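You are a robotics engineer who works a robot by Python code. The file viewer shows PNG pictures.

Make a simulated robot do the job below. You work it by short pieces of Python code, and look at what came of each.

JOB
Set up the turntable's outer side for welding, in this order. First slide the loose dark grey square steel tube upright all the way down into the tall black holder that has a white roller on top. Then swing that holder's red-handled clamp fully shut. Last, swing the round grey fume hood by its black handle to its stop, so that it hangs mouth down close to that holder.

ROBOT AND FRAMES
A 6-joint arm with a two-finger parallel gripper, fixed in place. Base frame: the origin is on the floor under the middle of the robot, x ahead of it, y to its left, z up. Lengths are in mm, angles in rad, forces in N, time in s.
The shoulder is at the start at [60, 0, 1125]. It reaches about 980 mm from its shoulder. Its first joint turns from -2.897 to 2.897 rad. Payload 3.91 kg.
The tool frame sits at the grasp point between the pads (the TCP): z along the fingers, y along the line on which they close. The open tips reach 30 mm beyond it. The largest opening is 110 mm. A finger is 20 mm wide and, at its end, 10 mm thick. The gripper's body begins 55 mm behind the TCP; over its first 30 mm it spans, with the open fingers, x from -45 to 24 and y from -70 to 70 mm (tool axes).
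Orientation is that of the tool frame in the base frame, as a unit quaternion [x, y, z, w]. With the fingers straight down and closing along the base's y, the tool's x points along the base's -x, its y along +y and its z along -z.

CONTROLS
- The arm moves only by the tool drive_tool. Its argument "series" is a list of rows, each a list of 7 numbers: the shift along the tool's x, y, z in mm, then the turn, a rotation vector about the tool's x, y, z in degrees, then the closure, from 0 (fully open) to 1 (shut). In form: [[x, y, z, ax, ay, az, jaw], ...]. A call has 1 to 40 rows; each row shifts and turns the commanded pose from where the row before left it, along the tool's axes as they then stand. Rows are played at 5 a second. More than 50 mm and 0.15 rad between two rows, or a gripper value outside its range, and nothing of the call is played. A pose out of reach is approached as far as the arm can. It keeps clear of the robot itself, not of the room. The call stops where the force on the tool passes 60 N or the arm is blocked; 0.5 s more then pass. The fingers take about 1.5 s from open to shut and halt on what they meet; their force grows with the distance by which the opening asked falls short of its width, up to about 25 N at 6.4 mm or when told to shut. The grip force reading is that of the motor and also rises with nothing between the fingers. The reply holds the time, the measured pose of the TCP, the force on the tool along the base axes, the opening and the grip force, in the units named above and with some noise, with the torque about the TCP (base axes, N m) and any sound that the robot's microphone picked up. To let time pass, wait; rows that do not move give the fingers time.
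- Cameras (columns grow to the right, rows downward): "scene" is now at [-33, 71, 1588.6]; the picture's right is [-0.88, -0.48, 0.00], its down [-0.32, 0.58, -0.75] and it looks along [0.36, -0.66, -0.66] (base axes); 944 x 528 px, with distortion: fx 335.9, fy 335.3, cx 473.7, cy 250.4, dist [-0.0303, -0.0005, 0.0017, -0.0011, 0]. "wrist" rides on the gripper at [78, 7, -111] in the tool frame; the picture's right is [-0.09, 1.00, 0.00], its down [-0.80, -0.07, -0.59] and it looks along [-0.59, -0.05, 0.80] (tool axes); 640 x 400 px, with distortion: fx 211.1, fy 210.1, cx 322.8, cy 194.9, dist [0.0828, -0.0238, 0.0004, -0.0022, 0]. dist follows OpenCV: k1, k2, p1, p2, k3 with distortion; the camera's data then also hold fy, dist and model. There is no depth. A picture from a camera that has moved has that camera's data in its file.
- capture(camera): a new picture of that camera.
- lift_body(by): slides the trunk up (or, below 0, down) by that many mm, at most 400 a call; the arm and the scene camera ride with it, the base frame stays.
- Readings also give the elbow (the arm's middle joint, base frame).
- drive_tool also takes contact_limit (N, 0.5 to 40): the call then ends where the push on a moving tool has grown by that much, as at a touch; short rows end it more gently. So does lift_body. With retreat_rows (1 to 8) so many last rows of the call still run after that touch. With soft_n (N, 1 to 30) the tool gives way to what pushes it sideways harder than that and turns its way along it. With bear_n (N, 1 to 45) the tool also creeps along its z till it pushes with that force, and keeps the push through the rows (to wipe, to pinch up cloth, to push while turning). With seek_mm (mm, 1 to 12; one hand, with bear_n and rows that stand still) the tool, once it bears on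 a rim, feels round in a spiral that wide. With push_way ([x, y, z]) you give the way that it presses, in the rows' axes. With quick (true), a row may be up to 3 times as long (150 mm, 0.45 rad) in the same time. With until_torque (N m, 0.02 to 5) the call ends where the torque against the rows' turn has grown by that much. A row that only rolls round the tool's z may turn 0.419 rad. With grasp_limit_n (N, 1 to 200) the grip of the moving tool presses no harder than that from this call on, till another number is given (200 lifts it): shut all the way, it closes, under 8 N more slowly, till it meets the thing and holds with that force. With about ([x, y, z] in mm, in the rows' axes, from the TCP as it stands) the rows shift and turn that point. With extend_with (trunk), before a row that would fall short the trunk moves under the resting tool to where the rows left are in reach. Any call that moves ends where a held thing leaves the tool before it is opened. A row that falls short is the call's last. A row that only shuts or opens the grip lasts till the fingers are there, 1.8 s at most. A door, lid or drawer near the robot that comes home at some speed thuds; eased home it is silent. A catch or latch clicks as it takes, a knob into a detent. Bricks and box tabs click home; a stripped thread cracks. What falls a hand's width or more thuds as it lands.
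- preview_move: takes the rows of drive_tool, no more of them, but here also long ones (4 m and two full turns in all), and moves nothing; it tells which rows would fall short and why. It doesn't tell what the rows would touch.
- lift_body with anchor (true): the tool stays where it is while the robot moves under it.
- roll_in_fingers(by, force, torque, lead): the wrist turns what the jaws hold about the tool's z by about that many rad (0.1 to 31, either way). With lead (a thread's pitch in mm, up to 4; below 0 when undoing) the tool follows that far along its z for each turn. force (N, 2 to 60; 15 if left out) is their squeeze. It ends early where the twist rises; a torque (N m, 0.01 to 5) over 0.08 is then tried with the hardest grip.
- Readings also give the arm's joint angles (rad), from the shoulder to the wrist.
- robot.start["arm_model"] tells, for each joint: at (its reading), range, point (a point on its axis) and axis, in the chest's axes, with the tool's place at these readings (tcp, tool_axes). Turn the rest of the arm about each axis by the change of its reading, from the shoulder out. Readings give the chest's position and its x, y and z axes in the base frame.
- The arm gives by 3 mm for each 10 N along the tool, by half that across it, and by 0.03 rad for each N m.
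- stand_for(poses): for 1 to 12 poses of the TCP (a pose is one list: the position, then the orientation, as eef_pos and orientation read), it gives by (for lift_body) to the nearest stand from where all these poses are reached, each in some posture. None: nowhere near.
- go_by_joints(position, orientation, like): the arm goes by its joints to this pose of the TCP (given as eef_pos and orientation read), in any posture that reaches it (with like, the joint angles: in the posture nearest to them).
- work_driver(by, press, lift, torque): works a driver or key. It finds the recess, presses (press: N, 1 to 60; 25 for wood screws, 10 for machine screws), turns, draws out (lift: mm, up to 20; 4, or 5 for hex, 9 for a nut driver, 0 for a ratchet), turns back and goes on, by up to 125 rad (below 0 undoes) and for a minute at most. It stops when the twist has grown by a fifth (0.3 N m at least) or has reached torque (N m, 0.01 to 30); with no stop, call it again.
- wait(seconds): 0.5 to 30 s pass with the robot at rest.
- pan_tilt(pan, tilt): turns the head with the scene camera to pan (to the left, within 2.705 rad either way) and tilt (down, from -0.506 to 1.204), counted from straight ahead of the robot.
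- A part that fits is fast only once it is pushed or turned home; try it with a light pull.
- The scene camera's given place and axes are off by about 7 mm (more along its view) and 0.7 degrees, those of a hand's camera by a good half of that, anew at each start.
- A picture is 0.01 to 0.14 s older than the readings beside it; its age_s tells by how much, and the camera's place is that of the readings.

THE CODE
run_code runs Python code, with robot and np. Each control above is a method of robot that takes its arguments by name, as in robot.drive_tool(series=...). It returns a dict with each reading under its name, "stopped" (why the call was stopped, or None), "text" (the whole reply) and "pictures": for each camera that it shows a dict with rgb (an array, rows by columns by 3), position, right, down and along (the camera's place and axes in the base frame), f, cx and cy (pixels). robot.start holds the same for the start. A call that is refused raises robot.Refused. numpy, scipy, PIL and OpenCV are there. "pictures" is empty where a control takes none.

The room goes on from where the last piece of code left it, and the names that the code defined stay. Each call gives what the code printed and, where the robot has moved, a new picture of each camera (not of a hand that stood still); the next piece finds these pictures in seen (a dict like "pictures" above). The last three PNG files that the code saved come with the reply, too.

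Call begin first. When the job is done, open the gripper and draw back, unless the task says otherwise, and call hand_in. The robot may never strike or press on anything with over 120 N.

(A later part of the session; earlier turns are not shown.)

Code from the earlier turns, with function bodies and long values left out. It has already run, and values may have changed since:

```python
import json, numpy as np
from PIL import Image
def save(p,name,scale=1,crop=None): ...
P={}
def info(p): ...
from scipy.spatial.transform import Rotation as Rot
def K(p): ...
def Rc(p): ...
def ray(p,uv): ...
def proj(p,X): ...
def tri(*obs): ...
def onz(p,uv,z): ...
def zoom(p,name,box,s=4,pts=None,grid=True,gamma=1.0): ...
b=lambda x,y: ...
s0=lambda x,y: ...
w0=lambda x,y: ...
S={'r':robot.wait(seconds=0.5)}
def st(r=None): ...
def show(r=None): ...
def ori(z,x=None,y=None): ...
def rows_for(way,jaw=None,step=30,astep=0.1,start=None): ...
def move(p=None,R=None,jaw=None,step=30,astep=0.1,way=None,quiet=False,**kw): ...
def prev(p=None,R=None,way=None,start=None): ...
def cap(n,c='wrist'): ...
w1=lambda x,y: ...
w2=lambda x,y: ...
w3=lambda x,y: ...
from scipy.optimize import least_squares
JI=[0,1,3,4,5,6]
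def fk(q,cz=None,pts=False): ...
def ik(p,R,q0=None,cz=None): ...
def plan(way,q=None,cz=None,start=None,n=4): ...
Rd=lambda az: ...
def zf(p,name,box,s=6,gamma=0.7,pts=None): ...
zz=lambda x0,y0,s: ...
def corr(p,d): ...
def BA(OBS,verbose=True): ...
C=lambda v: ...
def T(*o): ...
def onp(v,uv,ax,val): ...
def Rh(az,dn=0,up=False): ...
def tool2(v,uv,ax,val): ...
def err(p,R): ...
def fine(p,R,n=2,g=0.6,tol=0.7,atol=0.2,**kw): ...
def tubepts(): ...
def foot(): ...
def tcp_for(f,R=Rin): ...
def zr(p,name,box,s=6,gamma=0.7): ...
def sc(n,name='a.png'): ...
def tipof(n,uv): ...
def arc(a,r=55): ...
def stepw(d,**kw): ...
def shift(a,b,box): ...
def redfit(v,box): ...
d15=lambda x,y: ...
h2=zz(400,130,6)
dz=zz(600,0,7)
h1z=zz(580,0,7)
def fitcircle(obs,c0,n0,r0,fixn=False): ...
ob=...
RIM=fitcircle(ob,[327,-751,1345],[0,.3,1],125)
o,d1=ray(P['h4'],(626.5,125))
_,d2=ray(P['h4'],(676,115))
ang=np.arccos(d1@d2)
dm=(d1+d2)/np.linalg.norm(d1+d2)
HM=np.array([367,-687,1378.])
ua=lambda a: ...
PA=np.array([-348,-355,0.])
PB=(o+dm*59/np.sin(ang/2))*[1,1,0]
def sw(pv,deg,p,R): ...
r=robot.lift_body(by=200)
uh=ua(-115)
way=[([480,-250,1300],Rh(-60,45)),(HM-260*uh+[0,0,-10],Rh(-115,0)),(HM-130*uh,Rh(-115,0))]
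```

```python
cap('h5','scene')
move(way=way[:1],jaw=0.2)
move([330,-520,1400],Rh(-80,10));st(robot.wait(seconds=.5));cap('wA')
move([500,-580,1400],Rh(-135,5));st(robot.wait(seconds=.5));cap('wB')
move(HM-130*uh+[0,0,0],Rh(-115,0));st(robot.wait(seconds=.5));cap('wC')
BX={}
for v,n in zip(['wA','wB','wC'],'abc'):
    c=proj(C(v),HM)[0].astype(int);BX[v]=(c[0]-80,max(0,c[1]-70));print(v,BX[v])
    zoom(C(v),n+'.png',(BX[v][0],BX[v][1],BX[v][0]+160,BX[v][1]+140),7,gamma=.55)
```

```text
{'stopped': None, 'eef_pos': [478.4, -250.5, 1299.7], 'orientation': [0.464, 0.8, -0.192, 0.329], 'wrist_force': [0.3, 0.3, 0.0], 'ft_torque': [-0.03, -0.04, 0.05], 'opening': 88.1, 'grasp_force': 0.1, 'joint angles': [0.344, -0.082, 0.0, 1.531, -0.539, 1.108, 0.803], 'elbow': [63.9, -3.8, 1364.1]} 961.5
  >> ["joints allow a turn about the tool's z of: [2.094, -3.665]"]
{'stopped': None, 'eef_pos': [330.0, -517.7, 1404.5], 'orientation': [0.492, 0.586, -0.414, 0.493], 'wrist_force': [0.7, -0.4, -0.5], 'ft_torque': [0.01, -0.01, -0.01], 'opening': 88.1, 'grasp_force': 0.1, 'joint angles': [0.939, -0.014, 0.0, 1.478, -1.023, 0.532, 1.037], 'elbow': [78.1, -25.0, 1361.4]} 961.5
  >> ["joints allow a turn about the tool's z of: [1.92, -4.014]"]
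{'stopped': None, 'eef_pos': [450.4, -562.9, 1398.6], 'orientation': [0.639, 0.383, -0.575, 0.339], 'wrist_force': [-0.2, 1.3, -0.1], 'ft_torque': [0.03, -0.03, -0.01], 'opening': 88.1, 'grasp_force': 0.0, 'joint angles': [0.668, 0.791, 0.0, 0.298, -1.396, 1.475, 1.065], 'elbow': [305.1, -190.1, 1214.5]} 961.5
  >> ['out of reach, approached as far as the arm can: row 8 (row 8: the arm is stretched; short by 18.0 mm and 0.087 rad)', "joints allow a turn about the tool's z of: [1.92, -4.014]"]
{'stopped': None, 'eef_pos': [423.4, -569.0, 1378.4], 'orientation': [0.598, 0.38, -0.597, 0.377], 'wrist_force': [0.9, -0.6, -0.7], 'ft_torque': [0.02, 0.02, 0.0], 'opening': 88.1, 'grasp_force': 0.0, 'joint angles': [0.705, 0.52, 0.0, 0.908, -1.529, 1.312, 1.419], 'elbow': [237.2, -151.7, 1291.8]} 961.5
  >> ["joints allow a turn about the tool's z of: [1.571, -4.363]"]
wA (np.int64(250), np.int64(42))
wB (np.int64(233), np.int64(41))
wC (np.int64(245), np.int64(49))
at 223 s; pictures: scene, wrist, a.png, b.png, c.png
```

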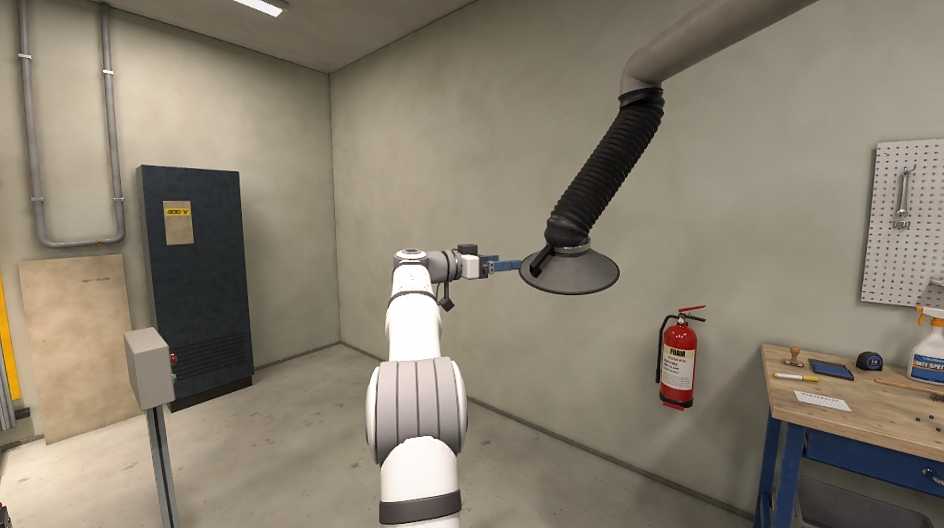

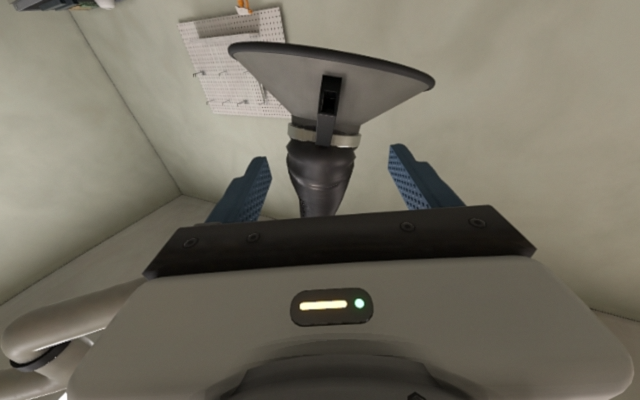

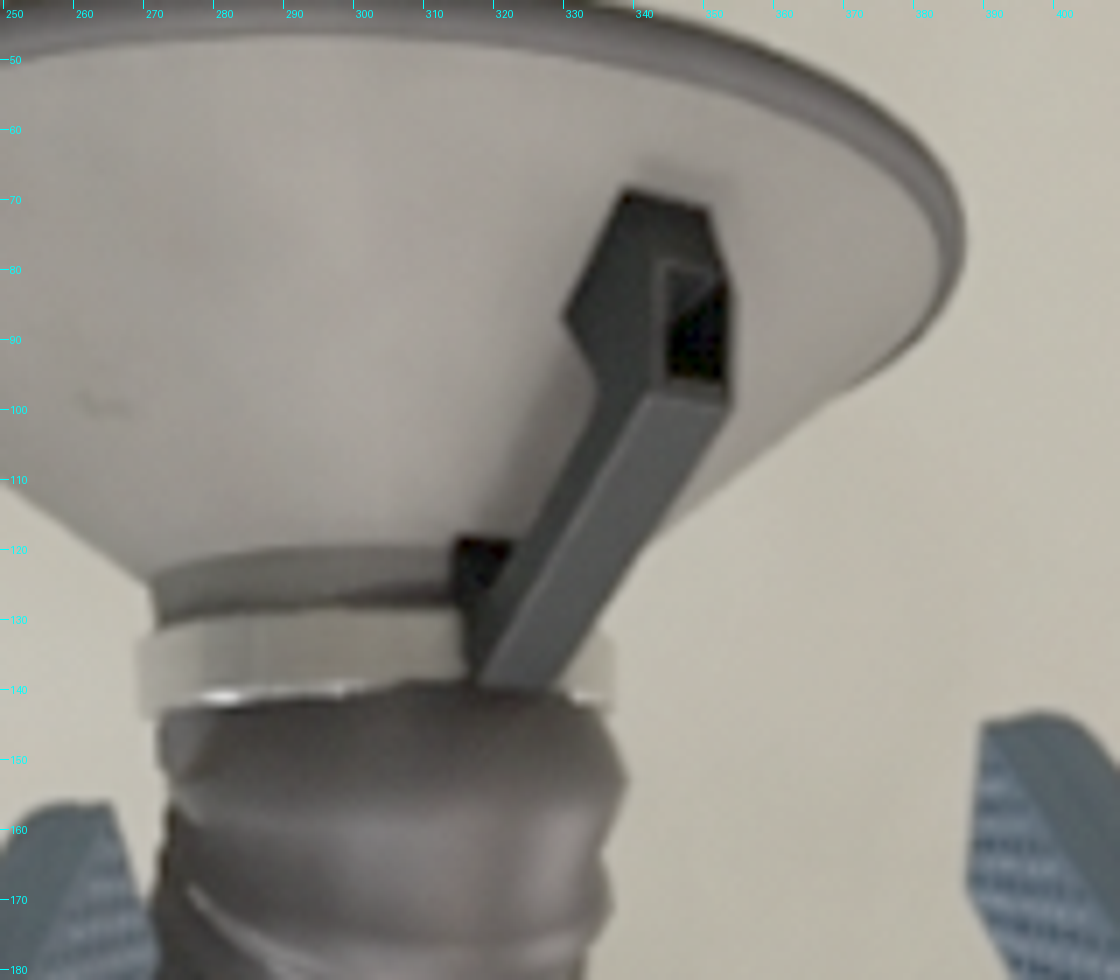

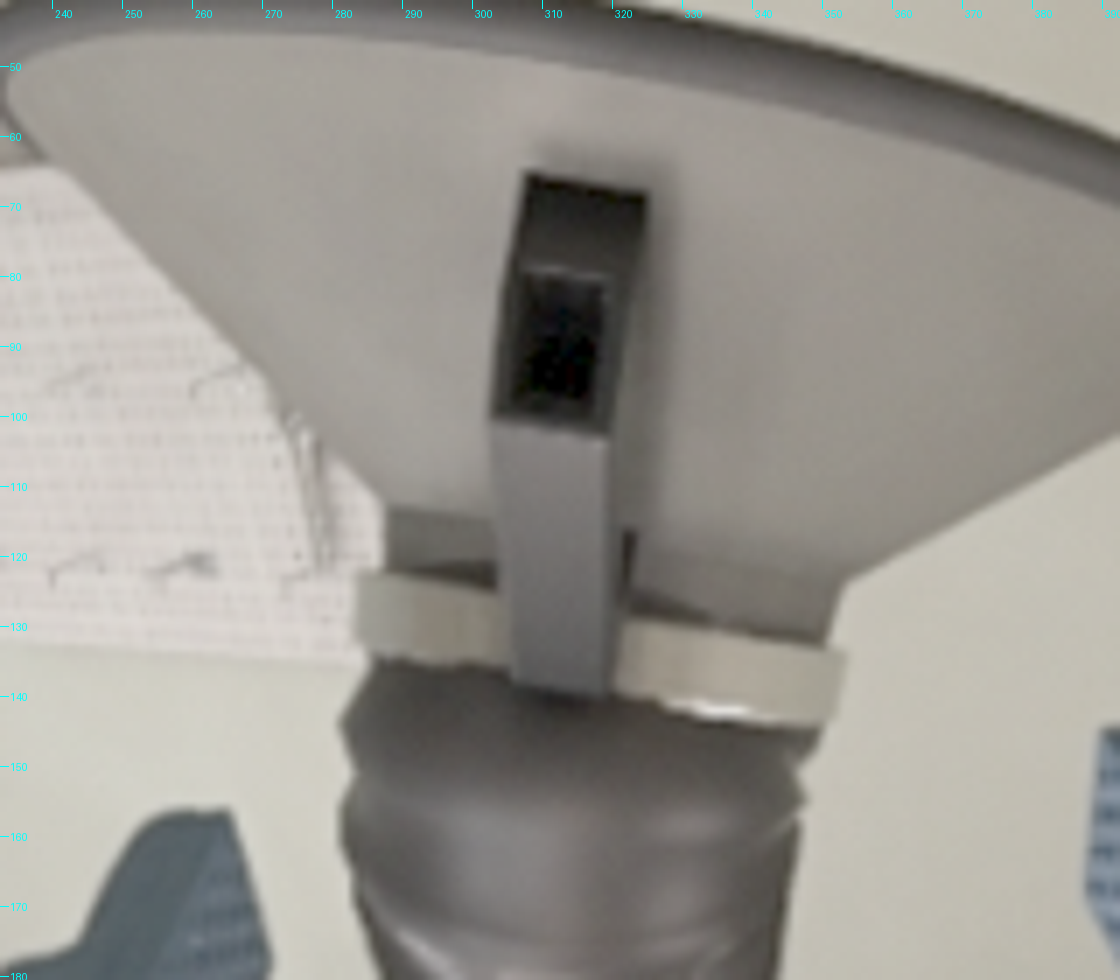

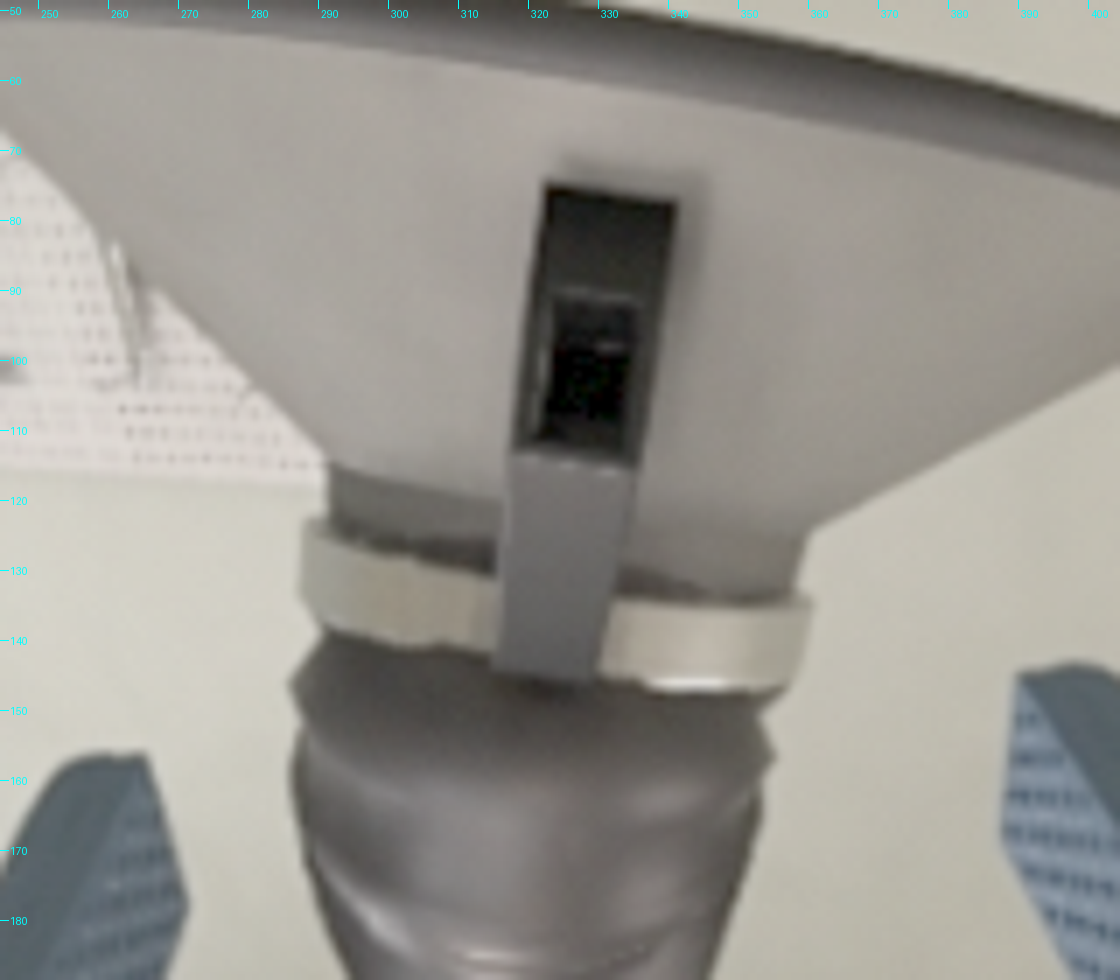

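```python
A_=zz(250,42,7);B_=zz(233,41,7);C_=zz(245,49,7)
H={}
for n,(a,b_,c) in dict(footL=((624,188),(525,171),(545,180)),footR=((709,207),(648,192),(679,201)),
    kneeL=((648,394),(492,421),(511,451)),kneeR=((733,405),(609,436),(637,464)),
    topL=((477,683),(513,683),(494,668)),topR=((552,688),(609,695),(596,681))).items():
    X,e=T(('wA',A_(*a)),('wB',B_(*b_)),('wC',C_(*c)));H[n]=X;print(n,X,e)
ydir=(H['footR']-H['footL'])+(H['kneeR']-H['kneeL'])+(H['topR']-H['topL']);print(np.linalg.norm(ydir)/3,ydir/np.linalg.norm(ydir))
bar=(H['topL']+H['topR']-H['kneeL']-H['kneeR'])/2;print(np.linalg.norm(bar),bar/np.linalg.norm(bar))
ft=(H['footL']+H['footR']-H['kneeL']-H['kneeR'])/2;print(np.linalg.norm(ft),ft/np.linalg.norm(ft))
nn=np.cross(bar,ft);nn/=np.linalg.norm(nn);print(nn)
ob=[('wC',[np.array(q,float) for q in[(231,50),(260,45),(330,53),(400,69),(432,82)]])]
# side plane points in wA
def onplane(v,uv,p0,n):
    o,d=ray(C(v),uv);return o+d*((p0-o)@n)/(d@n)
bu=bar/np.linalg.norm(bar);yd=ydir/np.linalg.norm(ydir);yd=yd-bu*(yd@bu);yd/=np.linalg.norm(yd);inn=np.cross(yd,bu);inn*=np.sign(inn@ft)
for nm,q in dict(foot_in_top=(563,317),bar_in=(597,385),upfoot=(455,538),bar_in2=(520,545)).items():
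    X=onplane('wA',A_(*q),H['kneeL'],yd);print(nm,X.round(1),'along',((X-H['kneeL'])@bu).round(1),'depth',((X-H['kneeL'])@inn).round(1))
print(yd,inn)
```

```text
footL [ 376.3 -670.4 1332.1] [[-0.1, -0.0], [-0.5, 0.0], [0.7, -0.0]]
footR [ 392.1 -677.  1335.9] [[-0.0, 0.3], [-0.5, -0.2], [0.6, -0.2]]
kneeL [ 375.  -655.6 1361.6] [[-0.0, 0.4], [-0.7, -0.3], [0.8, -0.1]]
kneeR [ 390.9 -661.8 1364.7] [[-0.1, 0.2], [-0.6, -0.3], [0.7, 0.1]]
topL [ 347.  -692.8 1410.8] [[0.0, 0.4], [-0.4, -0.4], [0.4, 0.0]]
topR [ 363.3 -700.8 1415. ] [[0.0, 0.1], [-0.2, -0.0], [0.2, -0.1]]
17.82585512986998 [ 0.89757265 -0.38894815  0.20756367]
68.55299045264188 [-0.40552571 -0.55577444  0.72571597]
32.80678283526138 [ 0.03810188 -0.45722252 -0.88853577]
[ 0.90352232 -0.36405425  0.22607947]
foot_in_top [ 367.  -680.7 1349. ] along 8.1 depth 28.1
bar_in [ 369.7 -669.  1359.5] along 8.1 depth 12.1
upfoot [ 347.5 -707.1 1384.8] along 56.6 depth 27.3
bar_in2 [ 356.8 -685.3 1384.9] along 40.8 depth 9.6
[ 0.8987161  -0.38738744  0.20552455] [-0.16690796 -0.73555812 -0.656579  ]
at 223 s; pictures: none, as the robot has not moved
```

```python
yd=np.array([0.901,-0.376,0.216]);yd-=bu*(yd@bu);yd/=np.linalg.norm(yd);inn=np.cross(yd,bu);inn*=np.sign(inn@ft)
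M=(H['topL']+H['topR']+H['kneeL']+H['kneeR'])/4
ph=np.radians(57);zg=np.cos(ph)*inn+np.sin(ph)*bu
RG2=ori(zg,y=yd);print(RG2.as_matrix().round(2))
tip=M+16.5*inn+6*bu;PG2=tip-30*zg;print(PG2)
hc,hr,hn=RIM;e1=np.cross(hn,[1,0,0]);e1/=np.linalg.norm(e1);e2=np.cross(hn,e1);t=np.linspace(0,2*np.pi,36)
HP=np.r_[hc+hr*(np.outer(np.cos(t),e1)+np.outer(np.sin(t),e2)),hc+.5*hr*(np.outer(np.cos(t),e1)+np.outer(np.sin(t),e2))]
def segd(X,a,b):
    s=np.clip((X-a)@(b-a)/((b-a)@(b-a)),0,1);return np.linalg.norm(a+s[:,None]*(b-a)-X,axis=1).min()
def sweep(pv,angs,cz,q):
    for a in angs:
        p,R=sw(pv,a,PG2,RG2);q[3]=max(q[3],0.9);q,e=ik(p,R,q,cz);L=fk(q,cz,True)[2]
        X=pv+Rot.from_euler('z',a,degrees=True).apply(HP-pv)
        print(a,p.round(),q[JI].round(2),e,'el',L[2].round(),'wr',L[4].round(),'clr',round(min(segd(X,L[1],L[2]),segd(X,L[2],L[3]))-70),round(segd(X,L[3],L[4])-50))
for cz in [961,860,760]:
    print(cz);sweep(PA,range(0,80,10),cz,np.array(S['r']['joint angles']))
print('B');sweep(PB,range(0,40,10),961,np.array(S['r']['joint angles']))
```

```text
[[ 0.09  0.9  -0.42]
 [-0.32 -0.38 -0.87]
 [-0.94  0.22  0.25]]
[ 376.79533979 -667.22055543 1374.01512992]
961
0 [ 377. -667. 1374.] [ 0.88  0.63  0.88 -1.82  1.14  1.84] 0.0 el [ 230. -206. 1261.] wr [ 464. -489. 1322.] clr 291 140
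10 [ 420. -537. 1374.] [ 0.7   0.34  1.35 -1.89  1.2   2.02] 0.0 el [ 189. -108. 1326.] wr [ 475. -346. 1322.] clr 291 140
20 [ 440. -400. 1374.] [ 0.47  0.1   1.66 -1.9   1.27  2.08] 0.0 el [ 130.  -36. 1355.] wr [ 461. -203. 1322.] clr 284 140
30 [ 436. -263. 1374.] [ 0.18 -0.1   1.88 -1.88  1.39  2.07] 0.0 el [  58.    0. 1363.] wr [ 422.  -65. 1322.] clr 266 139
40 [ 408. -128. 1374.] [-0.21 -0.25  2.02 -1.83  1.59  2.  ] 0.0 el [  -2.  -13. 1358.] wr [ 360.   64. 1322.] clr 229 140
50 [ 357.   -0. 1374.] [-0.7  -0.32  2.07 -1.78  1.88  1.91] 0.0 el [  -8.  -57. 1353.] wr [ 276.  181. 1322.] clr 168 133
60 [ 285.  117. 1374.] [-1.14 -0.33  2.07 -1.78  2.01  1.83] 37.5 el [  21.  -85. 1352.] wr [ 175.  252. 1326.] clr 108 94
70 [ 193.  219. 1374.] [-1.53 -0.27  2.01 -1.78  2.01  1.77] 89.7 el [  57.  -69. 1357.] wr [  72.  301. 1331.] clr 63 57
860
0 [ 377. -667. 1374.] [ 0.88  0.85  0.2  -1.59  1.05  1.33] 8.0 el [ 266. -251. 1097.] wr [ 456. -484. 1316.] clr 290 141
10 [ 420. -537. 1374.] [ 0.7   0.38  1.01 -1.77  1.12  1.71] 0.0 el [ 200. -117. 1218.] wr [ 474. -346. 1322.] clr 288 140
20 [ 440. -400. 1374.] [ 0.47  0.12  1.37 -1.81  1.2   1.8 ] 0.0 el [ 134.  -38. 1253.] wr [ 460. -203. 1323.] clr 282 140
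30 [ 436. -263. 1374.] [ 0.18 -0.09  1.6  -1.82  1.32  1.8 ] 0.0 el [  60.   -0. 1262.] wr [ 422.  -65. 1322.] clr 263 140
40 [ 408. -128. 1374.] [-0.21 -0.24  1.74 -1.82  1.52  1.73] 0.0 el [   2.  -13. 1257.] wr [ 360.   64. 1322.] clr 225 140
50 [ 357.   -0. 1374.] [-0.7  -0.3   1.79 -1.86  1.82  1.64] 0.0 el [  -4.  -54. 1253.] wr [ 276.  181. 1322.] clr 162 132
60 [ 285.  117. 1374.] [-1.16 -0.29  1.78 -1.92  2.01  1.55] 22.9 el [  29.  -72. 1254.] wr [ 175.  263. 1321.] clr 95 92
70 [ 193.  219. 1374.] [-1.54 -0.23  1.74 -1.99  2.01  1.46] 72.6 el [  58.  -54. 1258.] wr [  70.  313. 1320.] clr 45 47
760
0 [ 377. -667. 1374.] [ 0.91  0.75  0.2  -1.55  0.88  1.24] 55.9 el [ 244. -238. 1026.] wr [ 415. -459. 1272.] clr 334 158
10 [ 420. -537. 1374.] [ 0.7   0.67  0.2  -1.5   1.07  1.13] 4.1 el [ 273. -179. 1050.] wr [ 471. -345. 1318.] clr 280 140
20 [ 440. -400. 1374.] [ 0.47  0.22  0.95 -1.68  1.14  1.46] 0.0 el [ 170.  -56. 1143.] wr [ 460. -203. 1322.] clr 277 140
30 [ 436. -263. 1374.] [ 0.18 -0.01  1.24 -1.74  1.26  1.51] 0.0 el [  92.   -6. 1161.] wr [ 422.  -65. 1322.] clr 260 140
40 [ 408. -128. 1374.] [-0.21 -0.16  1.39 -1.8   1.45  1.47] 0.0 el [  32.   -6. 1161.] wr [ 360.   64. 1322.] clr 224 140
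50 [ 357.   -0. 1374.] [-0.7  -0.22  1.44 -1.91  1.73  1.38] 0.0 el [  20.  -34. 1159.] wr [ 276.  180. 1322.] clr 167 133
60 [ 285.  117. 1374.] [-1.19 -0.17  1.4  -2.05  2.01  1.26] 0.0 el [  48.  -30. 1161.] wr [ 174.  281. 1322.] clr 101 101
70 [ 193.  219. 1374.] [-1.56 -0.09  1.32 -2.17  2.01  1.16] 43.1 el [6.000e+01 1.000e+00 1.162e+03] wr [  64.  338. 1321.] clr 56 60
B
0 [ 377. -667. 1374.] [ 0.88  0.63  0.88 -1.82  1.14  1.84] 0.0 el [ 230. -206. 1261.] wr [ 464. -489. 1322.] clr 291 140
10 [ 510. -412. 1374.] [ 0.41  0.37  1.3  -1.84  1.47  1.93] 0.0 el [ 224.  -72. 1321.] wr [ 565. -221. 1322.] clr 245 139
20 [ 597. -137. 1374.] [-0.11  0.4   1.26 -1.81  1.8   1.82] 0.0 el [ 248.   20. 1316.] wr [ 617.   60. 1322.] clr 179 136
30 [ 635.  148. 1374.] [-0.55  0.74  0.68 -1.92  1.99  1.51] 0.0 el [ 314.  157. 1230.] wr [ 621.  346. 1322.] clr 116 112
at 223 s; pictures: none, as the robot has not moved
```

```python
move(PG2-60*zg,RG2,jaw=0.58,step=15);fine(PG2-60*zg,RG2)
cap('wD');HPts=np.array(list(H.values()))
zoom(C('wD'),'a.png',(250,60,410,220),6,gamma=.55,pts=HPts)
move(PG2,RG2,step=5,contact_limit=4);fine(PG2,RG2,contact_limit=4)
cap('wE');zoom(C('wE'),'b.png',(250,60,410,220),6,gamma=.55,pts=HPts)
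cap('h6','scene');zoom(P['h6'],'c.png',(470,210,630,310),7,gamma=.6)
```

```text
{'stopped': None, 'eef_pos': [402.4, -614.8, 1357.6], 'orientation': [-0.551, -0.265, 0.619, -0.493], 'wrist_force': [0.7, -1.4, 0.8], 'ft_torque': [-0.01, 0.02, 0.01], 'opening': 46.6, 'grasp_force': 0.0, 'joint angles': [0.796, 0.55, 0.0, 1.059, -1.854, 1.248, 1.925], 'elbow': [227.9, -170.7, 1282.6]} 961.5
  >> ["joints allow a turn about the tool's z of: [1.047, -4.887]"]
err (array([ 0.5, -0.7, -1.2]), array([0.04, 0.02, 0.16]))
{'stopped': None, 'eef_pos': [375.0, -669.5, 1375.1], 'orientation': [-0.551, -0.262, 0.619, -0.494], 'wrist_force': [0.3, -0.1, 0.1], 'ft_torque': [0.0, 0.0, 0.02], 'opening': 46.6, 'grasp_force': 0.1, 'joint angles': [0.885, 0.634, 0.0, 0.876, -1.826, 1.138, 1.852], 'elbow': [231.5, -207.2, 1260.2]} 961.5
  >> ["joints allow a turn about the tool's z of: [1.047, -4.712]"]
err (array([-0.9,  1.4, -0.7]), array([ 0.27,  0.07, -0.36]))
at 230 s; pictures: scene, wrist, a.png, b.png, c.png
```

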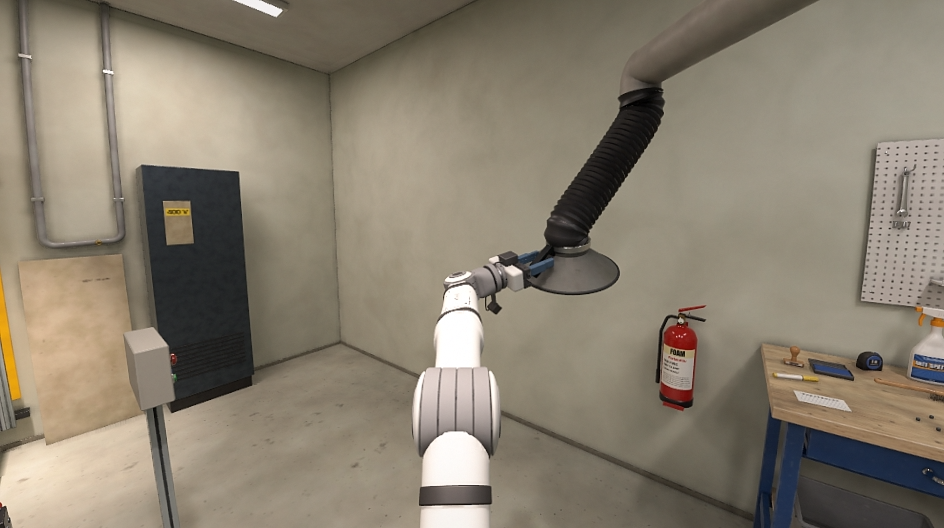

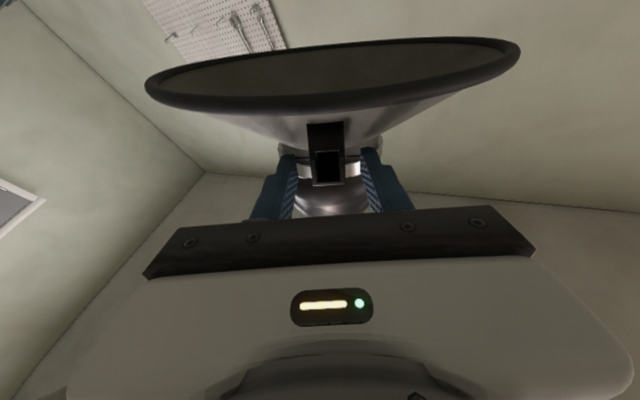

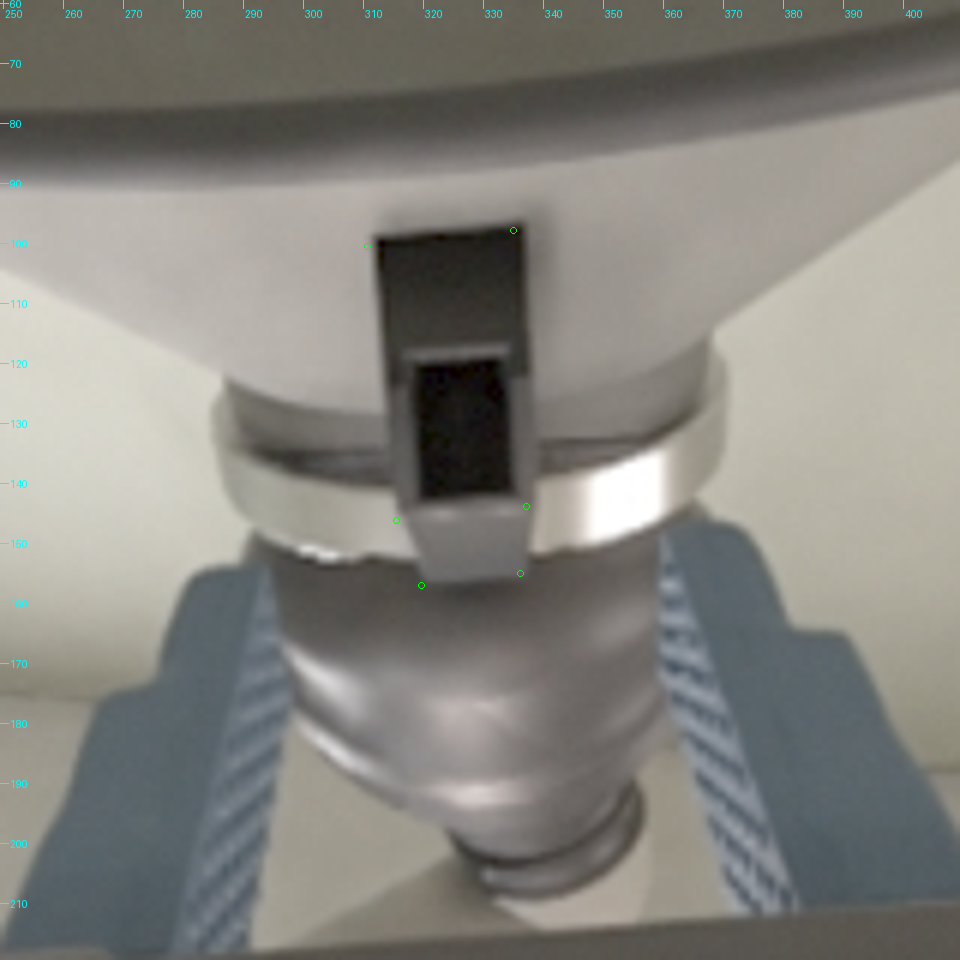

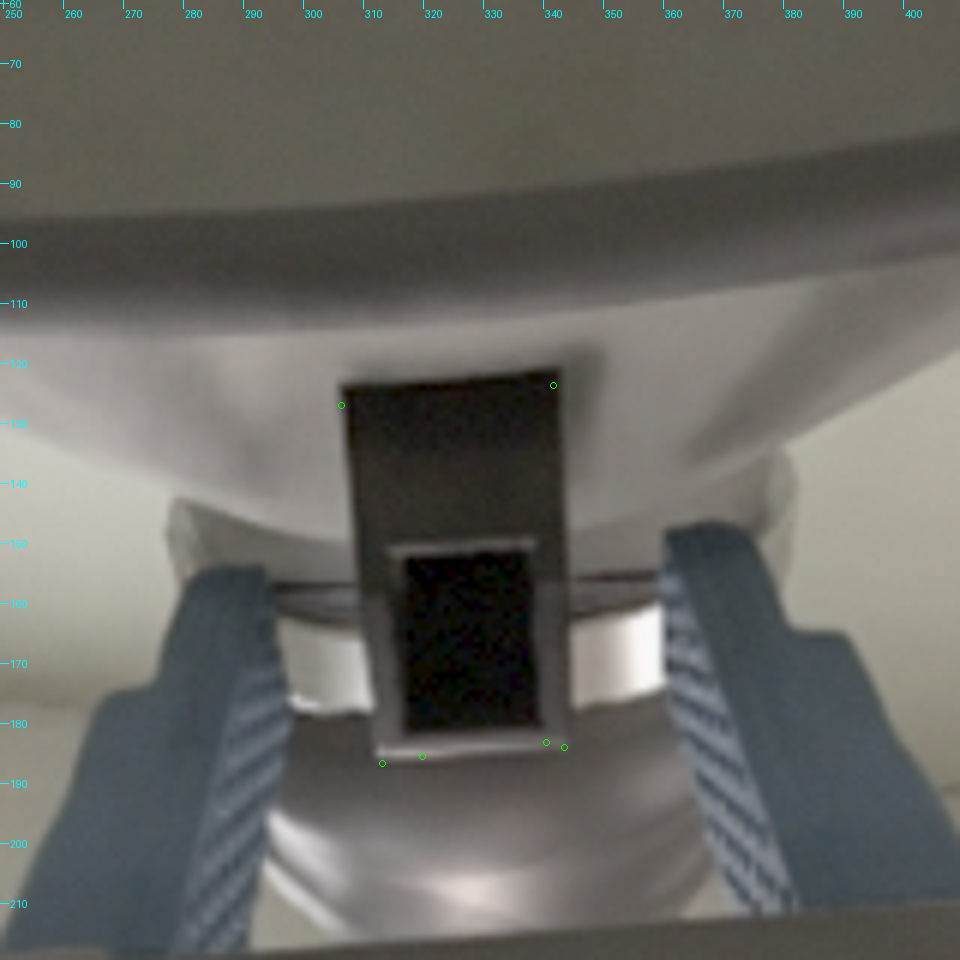

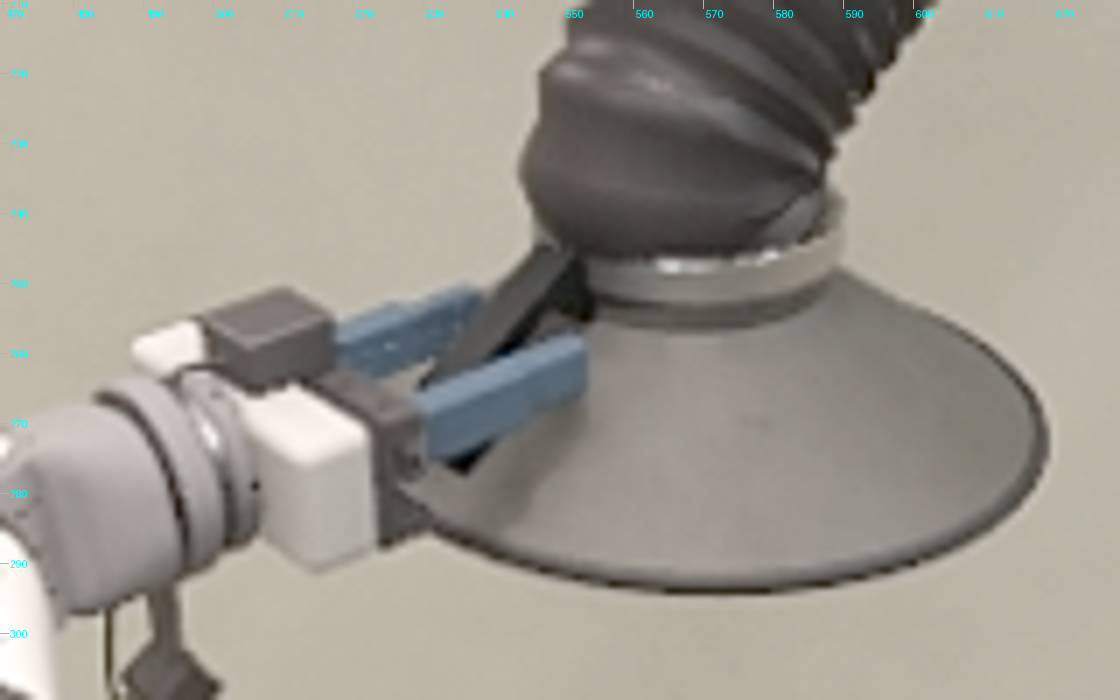

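```python
S['jaw']=1.0
r=robot.drive_tool(series=[[0,0,0,0,0,0,1]]*3);st(r);show()
robot.pan_tilt(pan=-1.5,tilt=-0.25);cap('k0','scene');cap('wF')
p0,R0=st();TR=[(p0,R0)]
r=move(*sw(PA,2.5,p0,R0),step=3,soft_n=4)
st(robot.wait(seconds=.5));show();TR.append(st())
d=st()[0]-p0;print(d,np.degrees(np.arctan2(d[1],d[0])))
cap('k1','scene');cap('wG')
Image.fromarray(np.dstack([P['k0']['rgb'][...,1],P['k1']['rgb'][...,1],P['k1']['rgb'][...,1]])).resize((1416,792)).save('a.png')
```

```text
{'stopped': None, 'eef_pos': [376.3, -666.6, 1373.8], 'orientation': [-0.551, -0.265, 0.618, -0.494], 'wrist_force': [0.0, 1.0, -0.7], 'ft_torque': [-0.11, -0.06, 0.4], 'opening': 18.9, 'grasp_force': 25.4, 'joint angles': [0.881, 0.628, 0.0, 0.885, -1.826, 1.138, 1.852], 'elbow': [228.1, -207.5, 1264.4]} 961.5
  >> ['mean force: [-0.37, 0.39, 0.17]', "joints allow a turn about the tool's z of: [1.047, -4.712]"]
{'stopped': None, 'eef_pos': [394.1, -637.1, 1373.0], 'orientation': [-0.547, -0.27, 0.611, -0.505], 'wrist_force': [2.7, -4.1, 0.9], 'ft_torque': [-0.16, 0.03, 0.7], 'opening': 19.0, 'grasp_force': 25.2, 'joint angles': [0.833, 0.567, 0.0, 0.99, -1.845, 1.169, 1.899], 'elbow': [226.3, -179.0, 1279.5]} 960.4
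  >> ["joints allow a turn about the tool's z of: [1.047, -4.887]"]
{'stopped': None, 'eef_pos': [394.1, -637.0, 1373.0], 'orientation': [-0.547, -0.27, 0.611, -0.505], 'wrist_force': [4.0, -4.0, 0.9], 'ft_torque': [-0.08, -0.02, 0.66], 'opening': 19.0, 'grasp_force': 25.5, 'joint angles': [0.833, 0.567, 0.0, 0.99, -1.845, 1.169, 1.899], 'elbow': [226.3, -179.0, 1279.5]} 960.4
  >> ['mean force: [3.59, -3.59, 0.96]']
[17.8 29.6 -0.8] 58.9793459895957
at 236 s; pictures: scene, wrist, a.png
```

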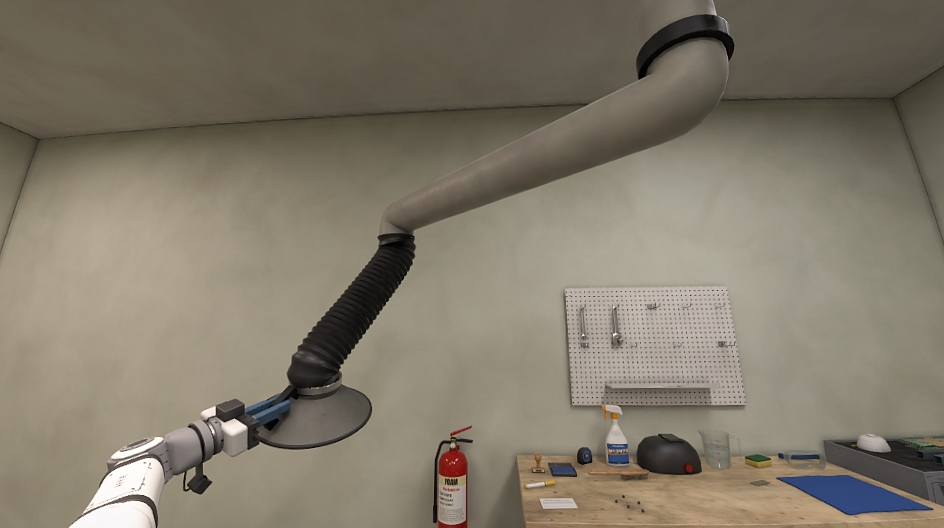

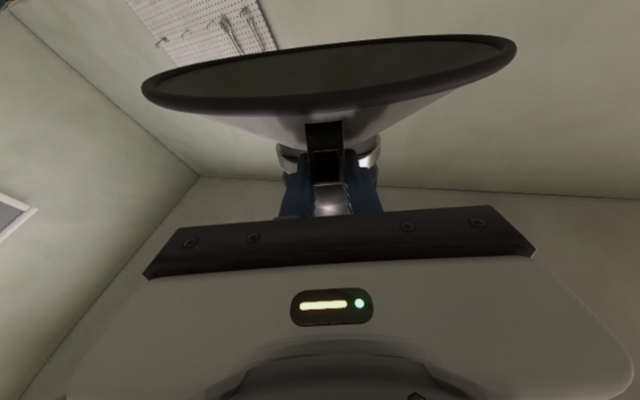

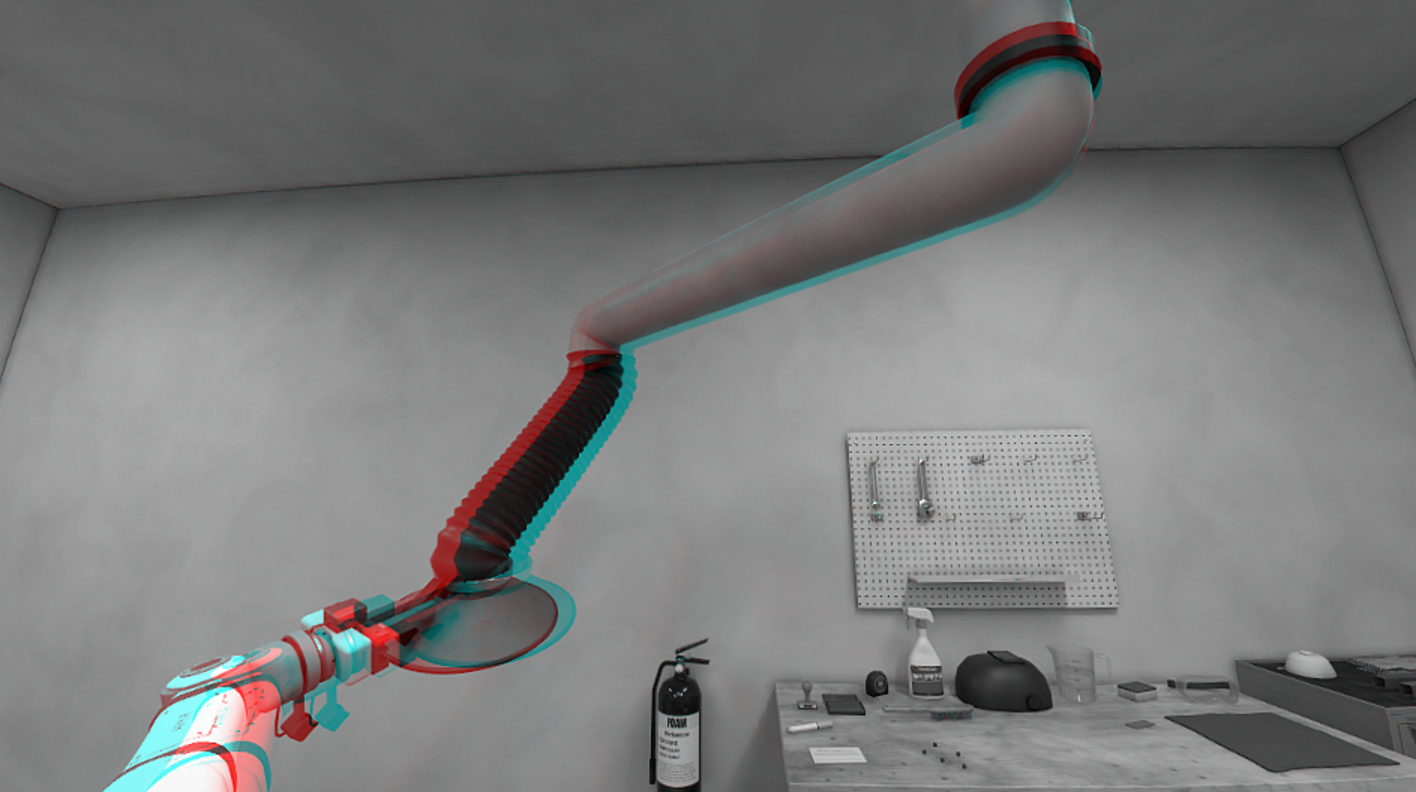

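```python
def yawof(R): return np.degrees((R*TR[0][1].inv()).as_rotvec()).round(2)
print(yawof(st()[1]))
def alpha(p): 
    a=(p-PB)[:2];b_=(TR[0][0]-PB)[:2];return np.degrees(np.arctan2(a[1],a[0])-np.arctan2(b_[1],b_[0]))
def swing(da,step=6,**kw):
    p,R=st();n=max(1,int(abs(da)/1.0))
    r=move(way=[sw(PB,da*(i+1)/n,p,R) for i in range(n)],step=step,**kw)
    TR.append(st());p,R=st();print('alpha',alpha(p).round(2),'rad',np.linalg.norm((p-PB)[:2]).round(1),'yaw',yawof(R));return r
robot.pan_tilt(pan=-0.7,tilt=0.15)
r=swing(4,soft_n=4)
if not r['stopped']: r=swing(4,soft_n=4)
```

```text
[-0.35 -0.21  1.61]
{'stopped': None, 'eef_pos': [449.6, -537.0, 1374.6], 'orientation': [-0.536, -0.289, 0.596, -0.524], 'wrist_force': [-4.5, 1.3, -1.0], 'ft_torque': [-0.02, -0.01, 0.8], 'opening': 19.0, 'grasp_force': 25.4, 'joint angles': [0.653, 0.447, 0.0, 1.185, -1.861, 1.302, 1.939], 'elbow': [226.6, -124.5, 1304.3]} 961.4
  >> ["joints allow a turn about the tool's z of: [1.047, -4.887]"]
alpha 5.17 rad 1650.7 yaw [-0.38  0.12  5.34]
{'stopped': None, 'eef_pos': [499.6, -433.0, 1374.8], 'orientation': [-0.525, -0.308, 0.575, -0.547], 'wrist_force': [-5.0, 0.2, 0.5], 'ft_torque': [-0.02, 0.05, 0.42], 'opening': 18.9, 'grasp_force': 25.3, 'joint angles': [0.456, 0.368, 0.0, 1.307, -1.855, 1.431, 1.95], 'elbow': [222.6, -79.7, 1322.4]} 961.4
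  >> ["joints allow a turn about the tool's z of: [1.047, -4.887]"]
alpha 9.17 rad 1651.3 yaw [-0.47 -0.05  9.7 ]
at 247 s; pictures: scene, wrist
```

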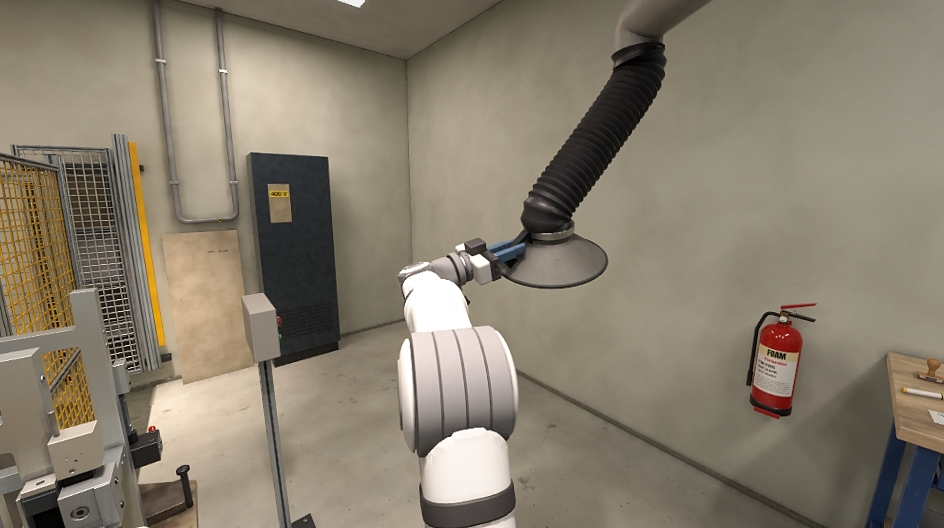

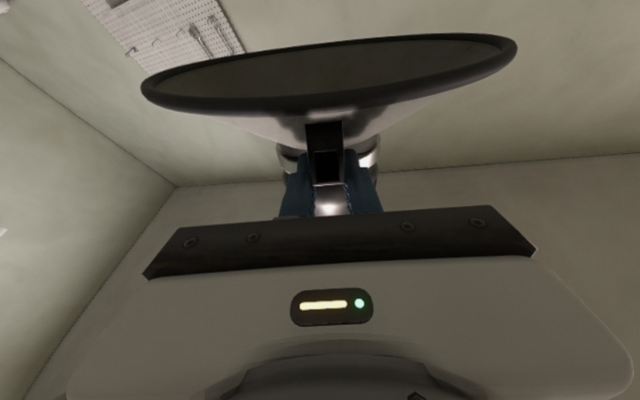

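```python
r=swing(4,soft_n=4)
if not r['stopped']: r=swing(4,soft_n=4)
def grip_pose(phi,depth,along):
    ph=np.radians(phi);z=np.cos(ph)*inn+np.sin(ph)*bu
    return M+depth*inn+along*bu-30*z,ori(z,y=yd)
def sweep2(pg,Rg,angs,cz,q):
    for a in angs:
        p,R=sw(PB,a,pg,Rg);q[3]=max(q[3],0.9);q,e=ik(p,R,q,cz);L=fk(q,cz,True)[2]
        X=PB+Rot.from_euler('z',a,degrees=True).apply(HP-PB)
        print(a,p.round(),q[JI].round(2),e,'el',L[2].round(),'wr',L[4].round(),'cam',(p+R.apply([78,7,-111])).round(),'clr',round(min(segd(X,L[1],L[2]),segd(X,L[2],L[3]))-70),round(segd(X,L[3],L[4])-50))
for phi in [15,0]:
  for cz in [1080,1130]:
    print(phi,cz);sweep2(*grip_pose(phi,20,0),[17,22,26,30,33,36],cz,np.array(S['r']['joint angles']))
```

```text
{'stopped': None, 'eef_pos': [525.2, -322.9, 1373.8], 'orientation': [0.498, 0.345, -0.529, 0.594], 'wrist_force': [-8.2, 1.6, 0.0], 'ft_torque': [0.19, -0.24, -1.31], 'opening': 20.3, 'grasp_force': 25.1, 'joint angles': [0.251, 0.248, 0.0, 1.484, -1.859, 1.491, 1.997], 'elbow': [190.6, -35.6, 1339.1]} 961.4
  >> ["joints allow a turn about the tool's z of: [0.873, -4.887]"]
alpha 13.07 rad 1634.9 yaw [-0.95 -0.38 18.87]
{'stopped': None, 'eef_pos': [525.2, -206.6, 1374.9], 'orientation': [0.441, 0.418, -0.433, 0.666], 'wrist_force': [-6.4, 0.5, 0.9], 'ft_torque': [0.23, -0.12, -0.99], 'opening': 25.9, 'grasp_force': 25.2, 'joint angles': [0.028, 0.063, 0.0, 1.714, -1.876, 1.429, 2.063], 'elbow': [123.4, -1.0, 1359.3]} 961.4
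  >> ["joints allow a turn about the tool's z of: [0.873, -5.061]"]
alpha 17.0 rad 1599.9 yaw [-0.64 -0.46 36.26]
15 1080
17 [ 573. -222. 1388.] [ 0.07  0.26  1.35 -1.11  1.48  1.81] 0.0 el [ 200.  -10. 1456.] wr [ 571.  -38. 1479.] cam [ 597.  -89. 1371.] clr 267 189
22 [ 605.  -81. 1388.] [-0.19  0.33  1.25 -1.11  1.65  1.87] 0.0 el [ 223.   31. 1446.] wr [ 587.  101. 1479.] cam [ 618.   53. 1371.] clr 235 189
26 [ 623.   32. 1388.] [-0.38  0.44  1.09 -1.11  1.78  1.87] 0.0 el [ 250.   76. 1426.] wr [ 592.  214. 1479.] cam [ 626.  167. 1371.] clr 206 186
30 [ 632.  147. 1388.] [-0.55  0.61  0.81 -1.14  1.92  1.81] 0.0 el [ 282.  137. 1386.] wr [ 589.  325. 1480.] cam [ 625.  282. 1371.] clr 171 173
33 [ 634.  234. 1388.] [-0.67  0.8   0.47 -1.2   2.01  1.69] 6.0 el [ 306.  194. 1332.] wr [ 575.  407. 1476.] cam [ 620.  368. 1371.] clr 140 152
36 [ 631.  320. 1388.] [-0.78  0.94  0.24 -1.27  2.01  1.61] 29.9 el [ 304.  243. 1287.] wr [ 537.  474. 1462.] cam [ 610.  453. 1371.] clr 129 138
15 1130
17 [ 573. -222. 1388.] [ 0.07  0.26  1.48 -1.13  1.42  1.94] 0.0 el [ 201.  -10. 1506.] wr [ 571.  -38. 1479.] cam [ 597.  -89. 1371.] clr 285 188
22 [ 605.  -81. 1388.] [-0.19  0.33  1.39 -1.1   1.59  1.99] 0.0 el [ 222.   31. 1496.] wr [ 587.  101. 1479.] cam [ 618.   53. 1371.] clr 255 189
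26 [ 623.   32. 1388.] [-0.38  0.43  1.24 -1.09  1.72  2.  ] 0.0 el [ 247.   75. 1478.] wr [ 592.  214. 1479.] cam [ 626.  167. 1371.] clr 228 188
30 [ 632.  147. 1388.] [-0.55  0.58  1.   -1.09  1.85  1.96] 0.0 el [ 273.  131. 1444.] wr [ 589.  325. 1479.] cam [ 625.  282. 1371.] clr 196 183
33 [ 634.  234. 1388.] [-0.67  0.75  0.7  -1.12  1.96  1.87] 0.0 el [ 296.  185. 1398.] wr [ 581.  409. 1479.] cam [ 620.  368. 1371.] clr 165 170
36 [ 631.  320. 1388.] [-0.78  0.93  0.37 -1.2   2.01  1.74] 15.1 el [ 305.  240. 1339.] wr [ 553.  483. 1473.] cam [ 610.  453. 1371.] clr 139 150
0 1080
17 [ 571. -226. 1395.] [ 0.14  0.25  1.23 -0.84  1.45  1.64] 0.0 el [ 195.  -19. 1458.] wr [ 556.  -72. 1529.] cam [ 587.  -92. 1412.] clr 273 205
22 [ 604.  -86. 1395.] [-0.13  0.31  1.15 -0.86  1.6   1.74] 0.0 el [ 216.   20. 1450.] wr [ 576.   67. 1528.] cam [ 609.   49. 1412.] clr 243 205
26 [ 621.   28. 1395.] [-0.33  0.41  1.   -0.87  1.73  1.79] 0.0 el [ 243.   62. 1432.] wr [ 583.  179. 1528.] cam [ 617.  163. 1412.] clr 215 202
30 [ 631.  143. 1395.] [-0.51  0.58  0.72 -0.9   1.88  1.77] 0.0 el [ 279.  121. 1395.] wr [ 582.  290. 1529.] cam [ 617.  277. 1412.] clr 180 187
33 [ 633.  229. 1395.] [-0.63  0.78  0.36 -0.96  2.01  1.68] 6.3 el [ 310.  182. 1337.] wr [ 569.  370. 1525.] cam [ 612.  362. 1412.] clr 143 159
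36 [ 630.  315. 1395.] [-0.75  0.89  0.2  -1.01  2.01  1.66] 31.7 el [ 305.  227. 1304.] wr [ 532.  438. 1509.] cam [ 602.  447. 1412.] clr 133 146
0 1130
17 [ 571. -226. 1395.] [ 0.14  0.24  1.39 -0.85  1.36  1.74] 0.0 el [ 189.  -19. 1510.] wr [ 557.  -72. 1528.] cam [ 587.  -92. 1412.] clr 295 205
22 [ 604.  -86. 1395.] [-0.13  0.29  1.32 -0.86  1.51  1.85] 0.0 el [ 208.   19. 1503.] wr [ 576.   67. 1528.] cam [ 609.   49. 1412.] clr 267 205
26 [ 621.   28. 1395.] [-0.33  0.38  1.18 -0.86  1.64  1.9 ] 0.0 el [ 233.   59. 1488.] wr [ 583.  178. 1529.] cam [ 617.  163. 1412.] clr 242 206
30 [ 631.  143. 1395.] [-0.51  0.52  0.96 -0.86  1.77  1.92] 0.0 el [ 263.  113. 1458.] wr [ 582.  290. 1528.] cam [ 617.  277. 1412.] clr 211 202
33 [ 633.  229. 1395.] [-0.63  0.69  0.68 -0.88  1.9   1.86] 0.0 el [ 289.  166. 1415.] wr [ 576.  373. 1529.] cam [ 612.  362. 1412.] clr 179 189
36 [ 630.  315. 1395.] [-0.74  0.91  0.28 -0.96  2.01  1.74] 12.5 el [ 310.  228. 1347.] wr [ 553.  449. 1522.] cam [ 602.  447. 1412.] clr 141 157
at 256 s; pictures: scene, wrist
```

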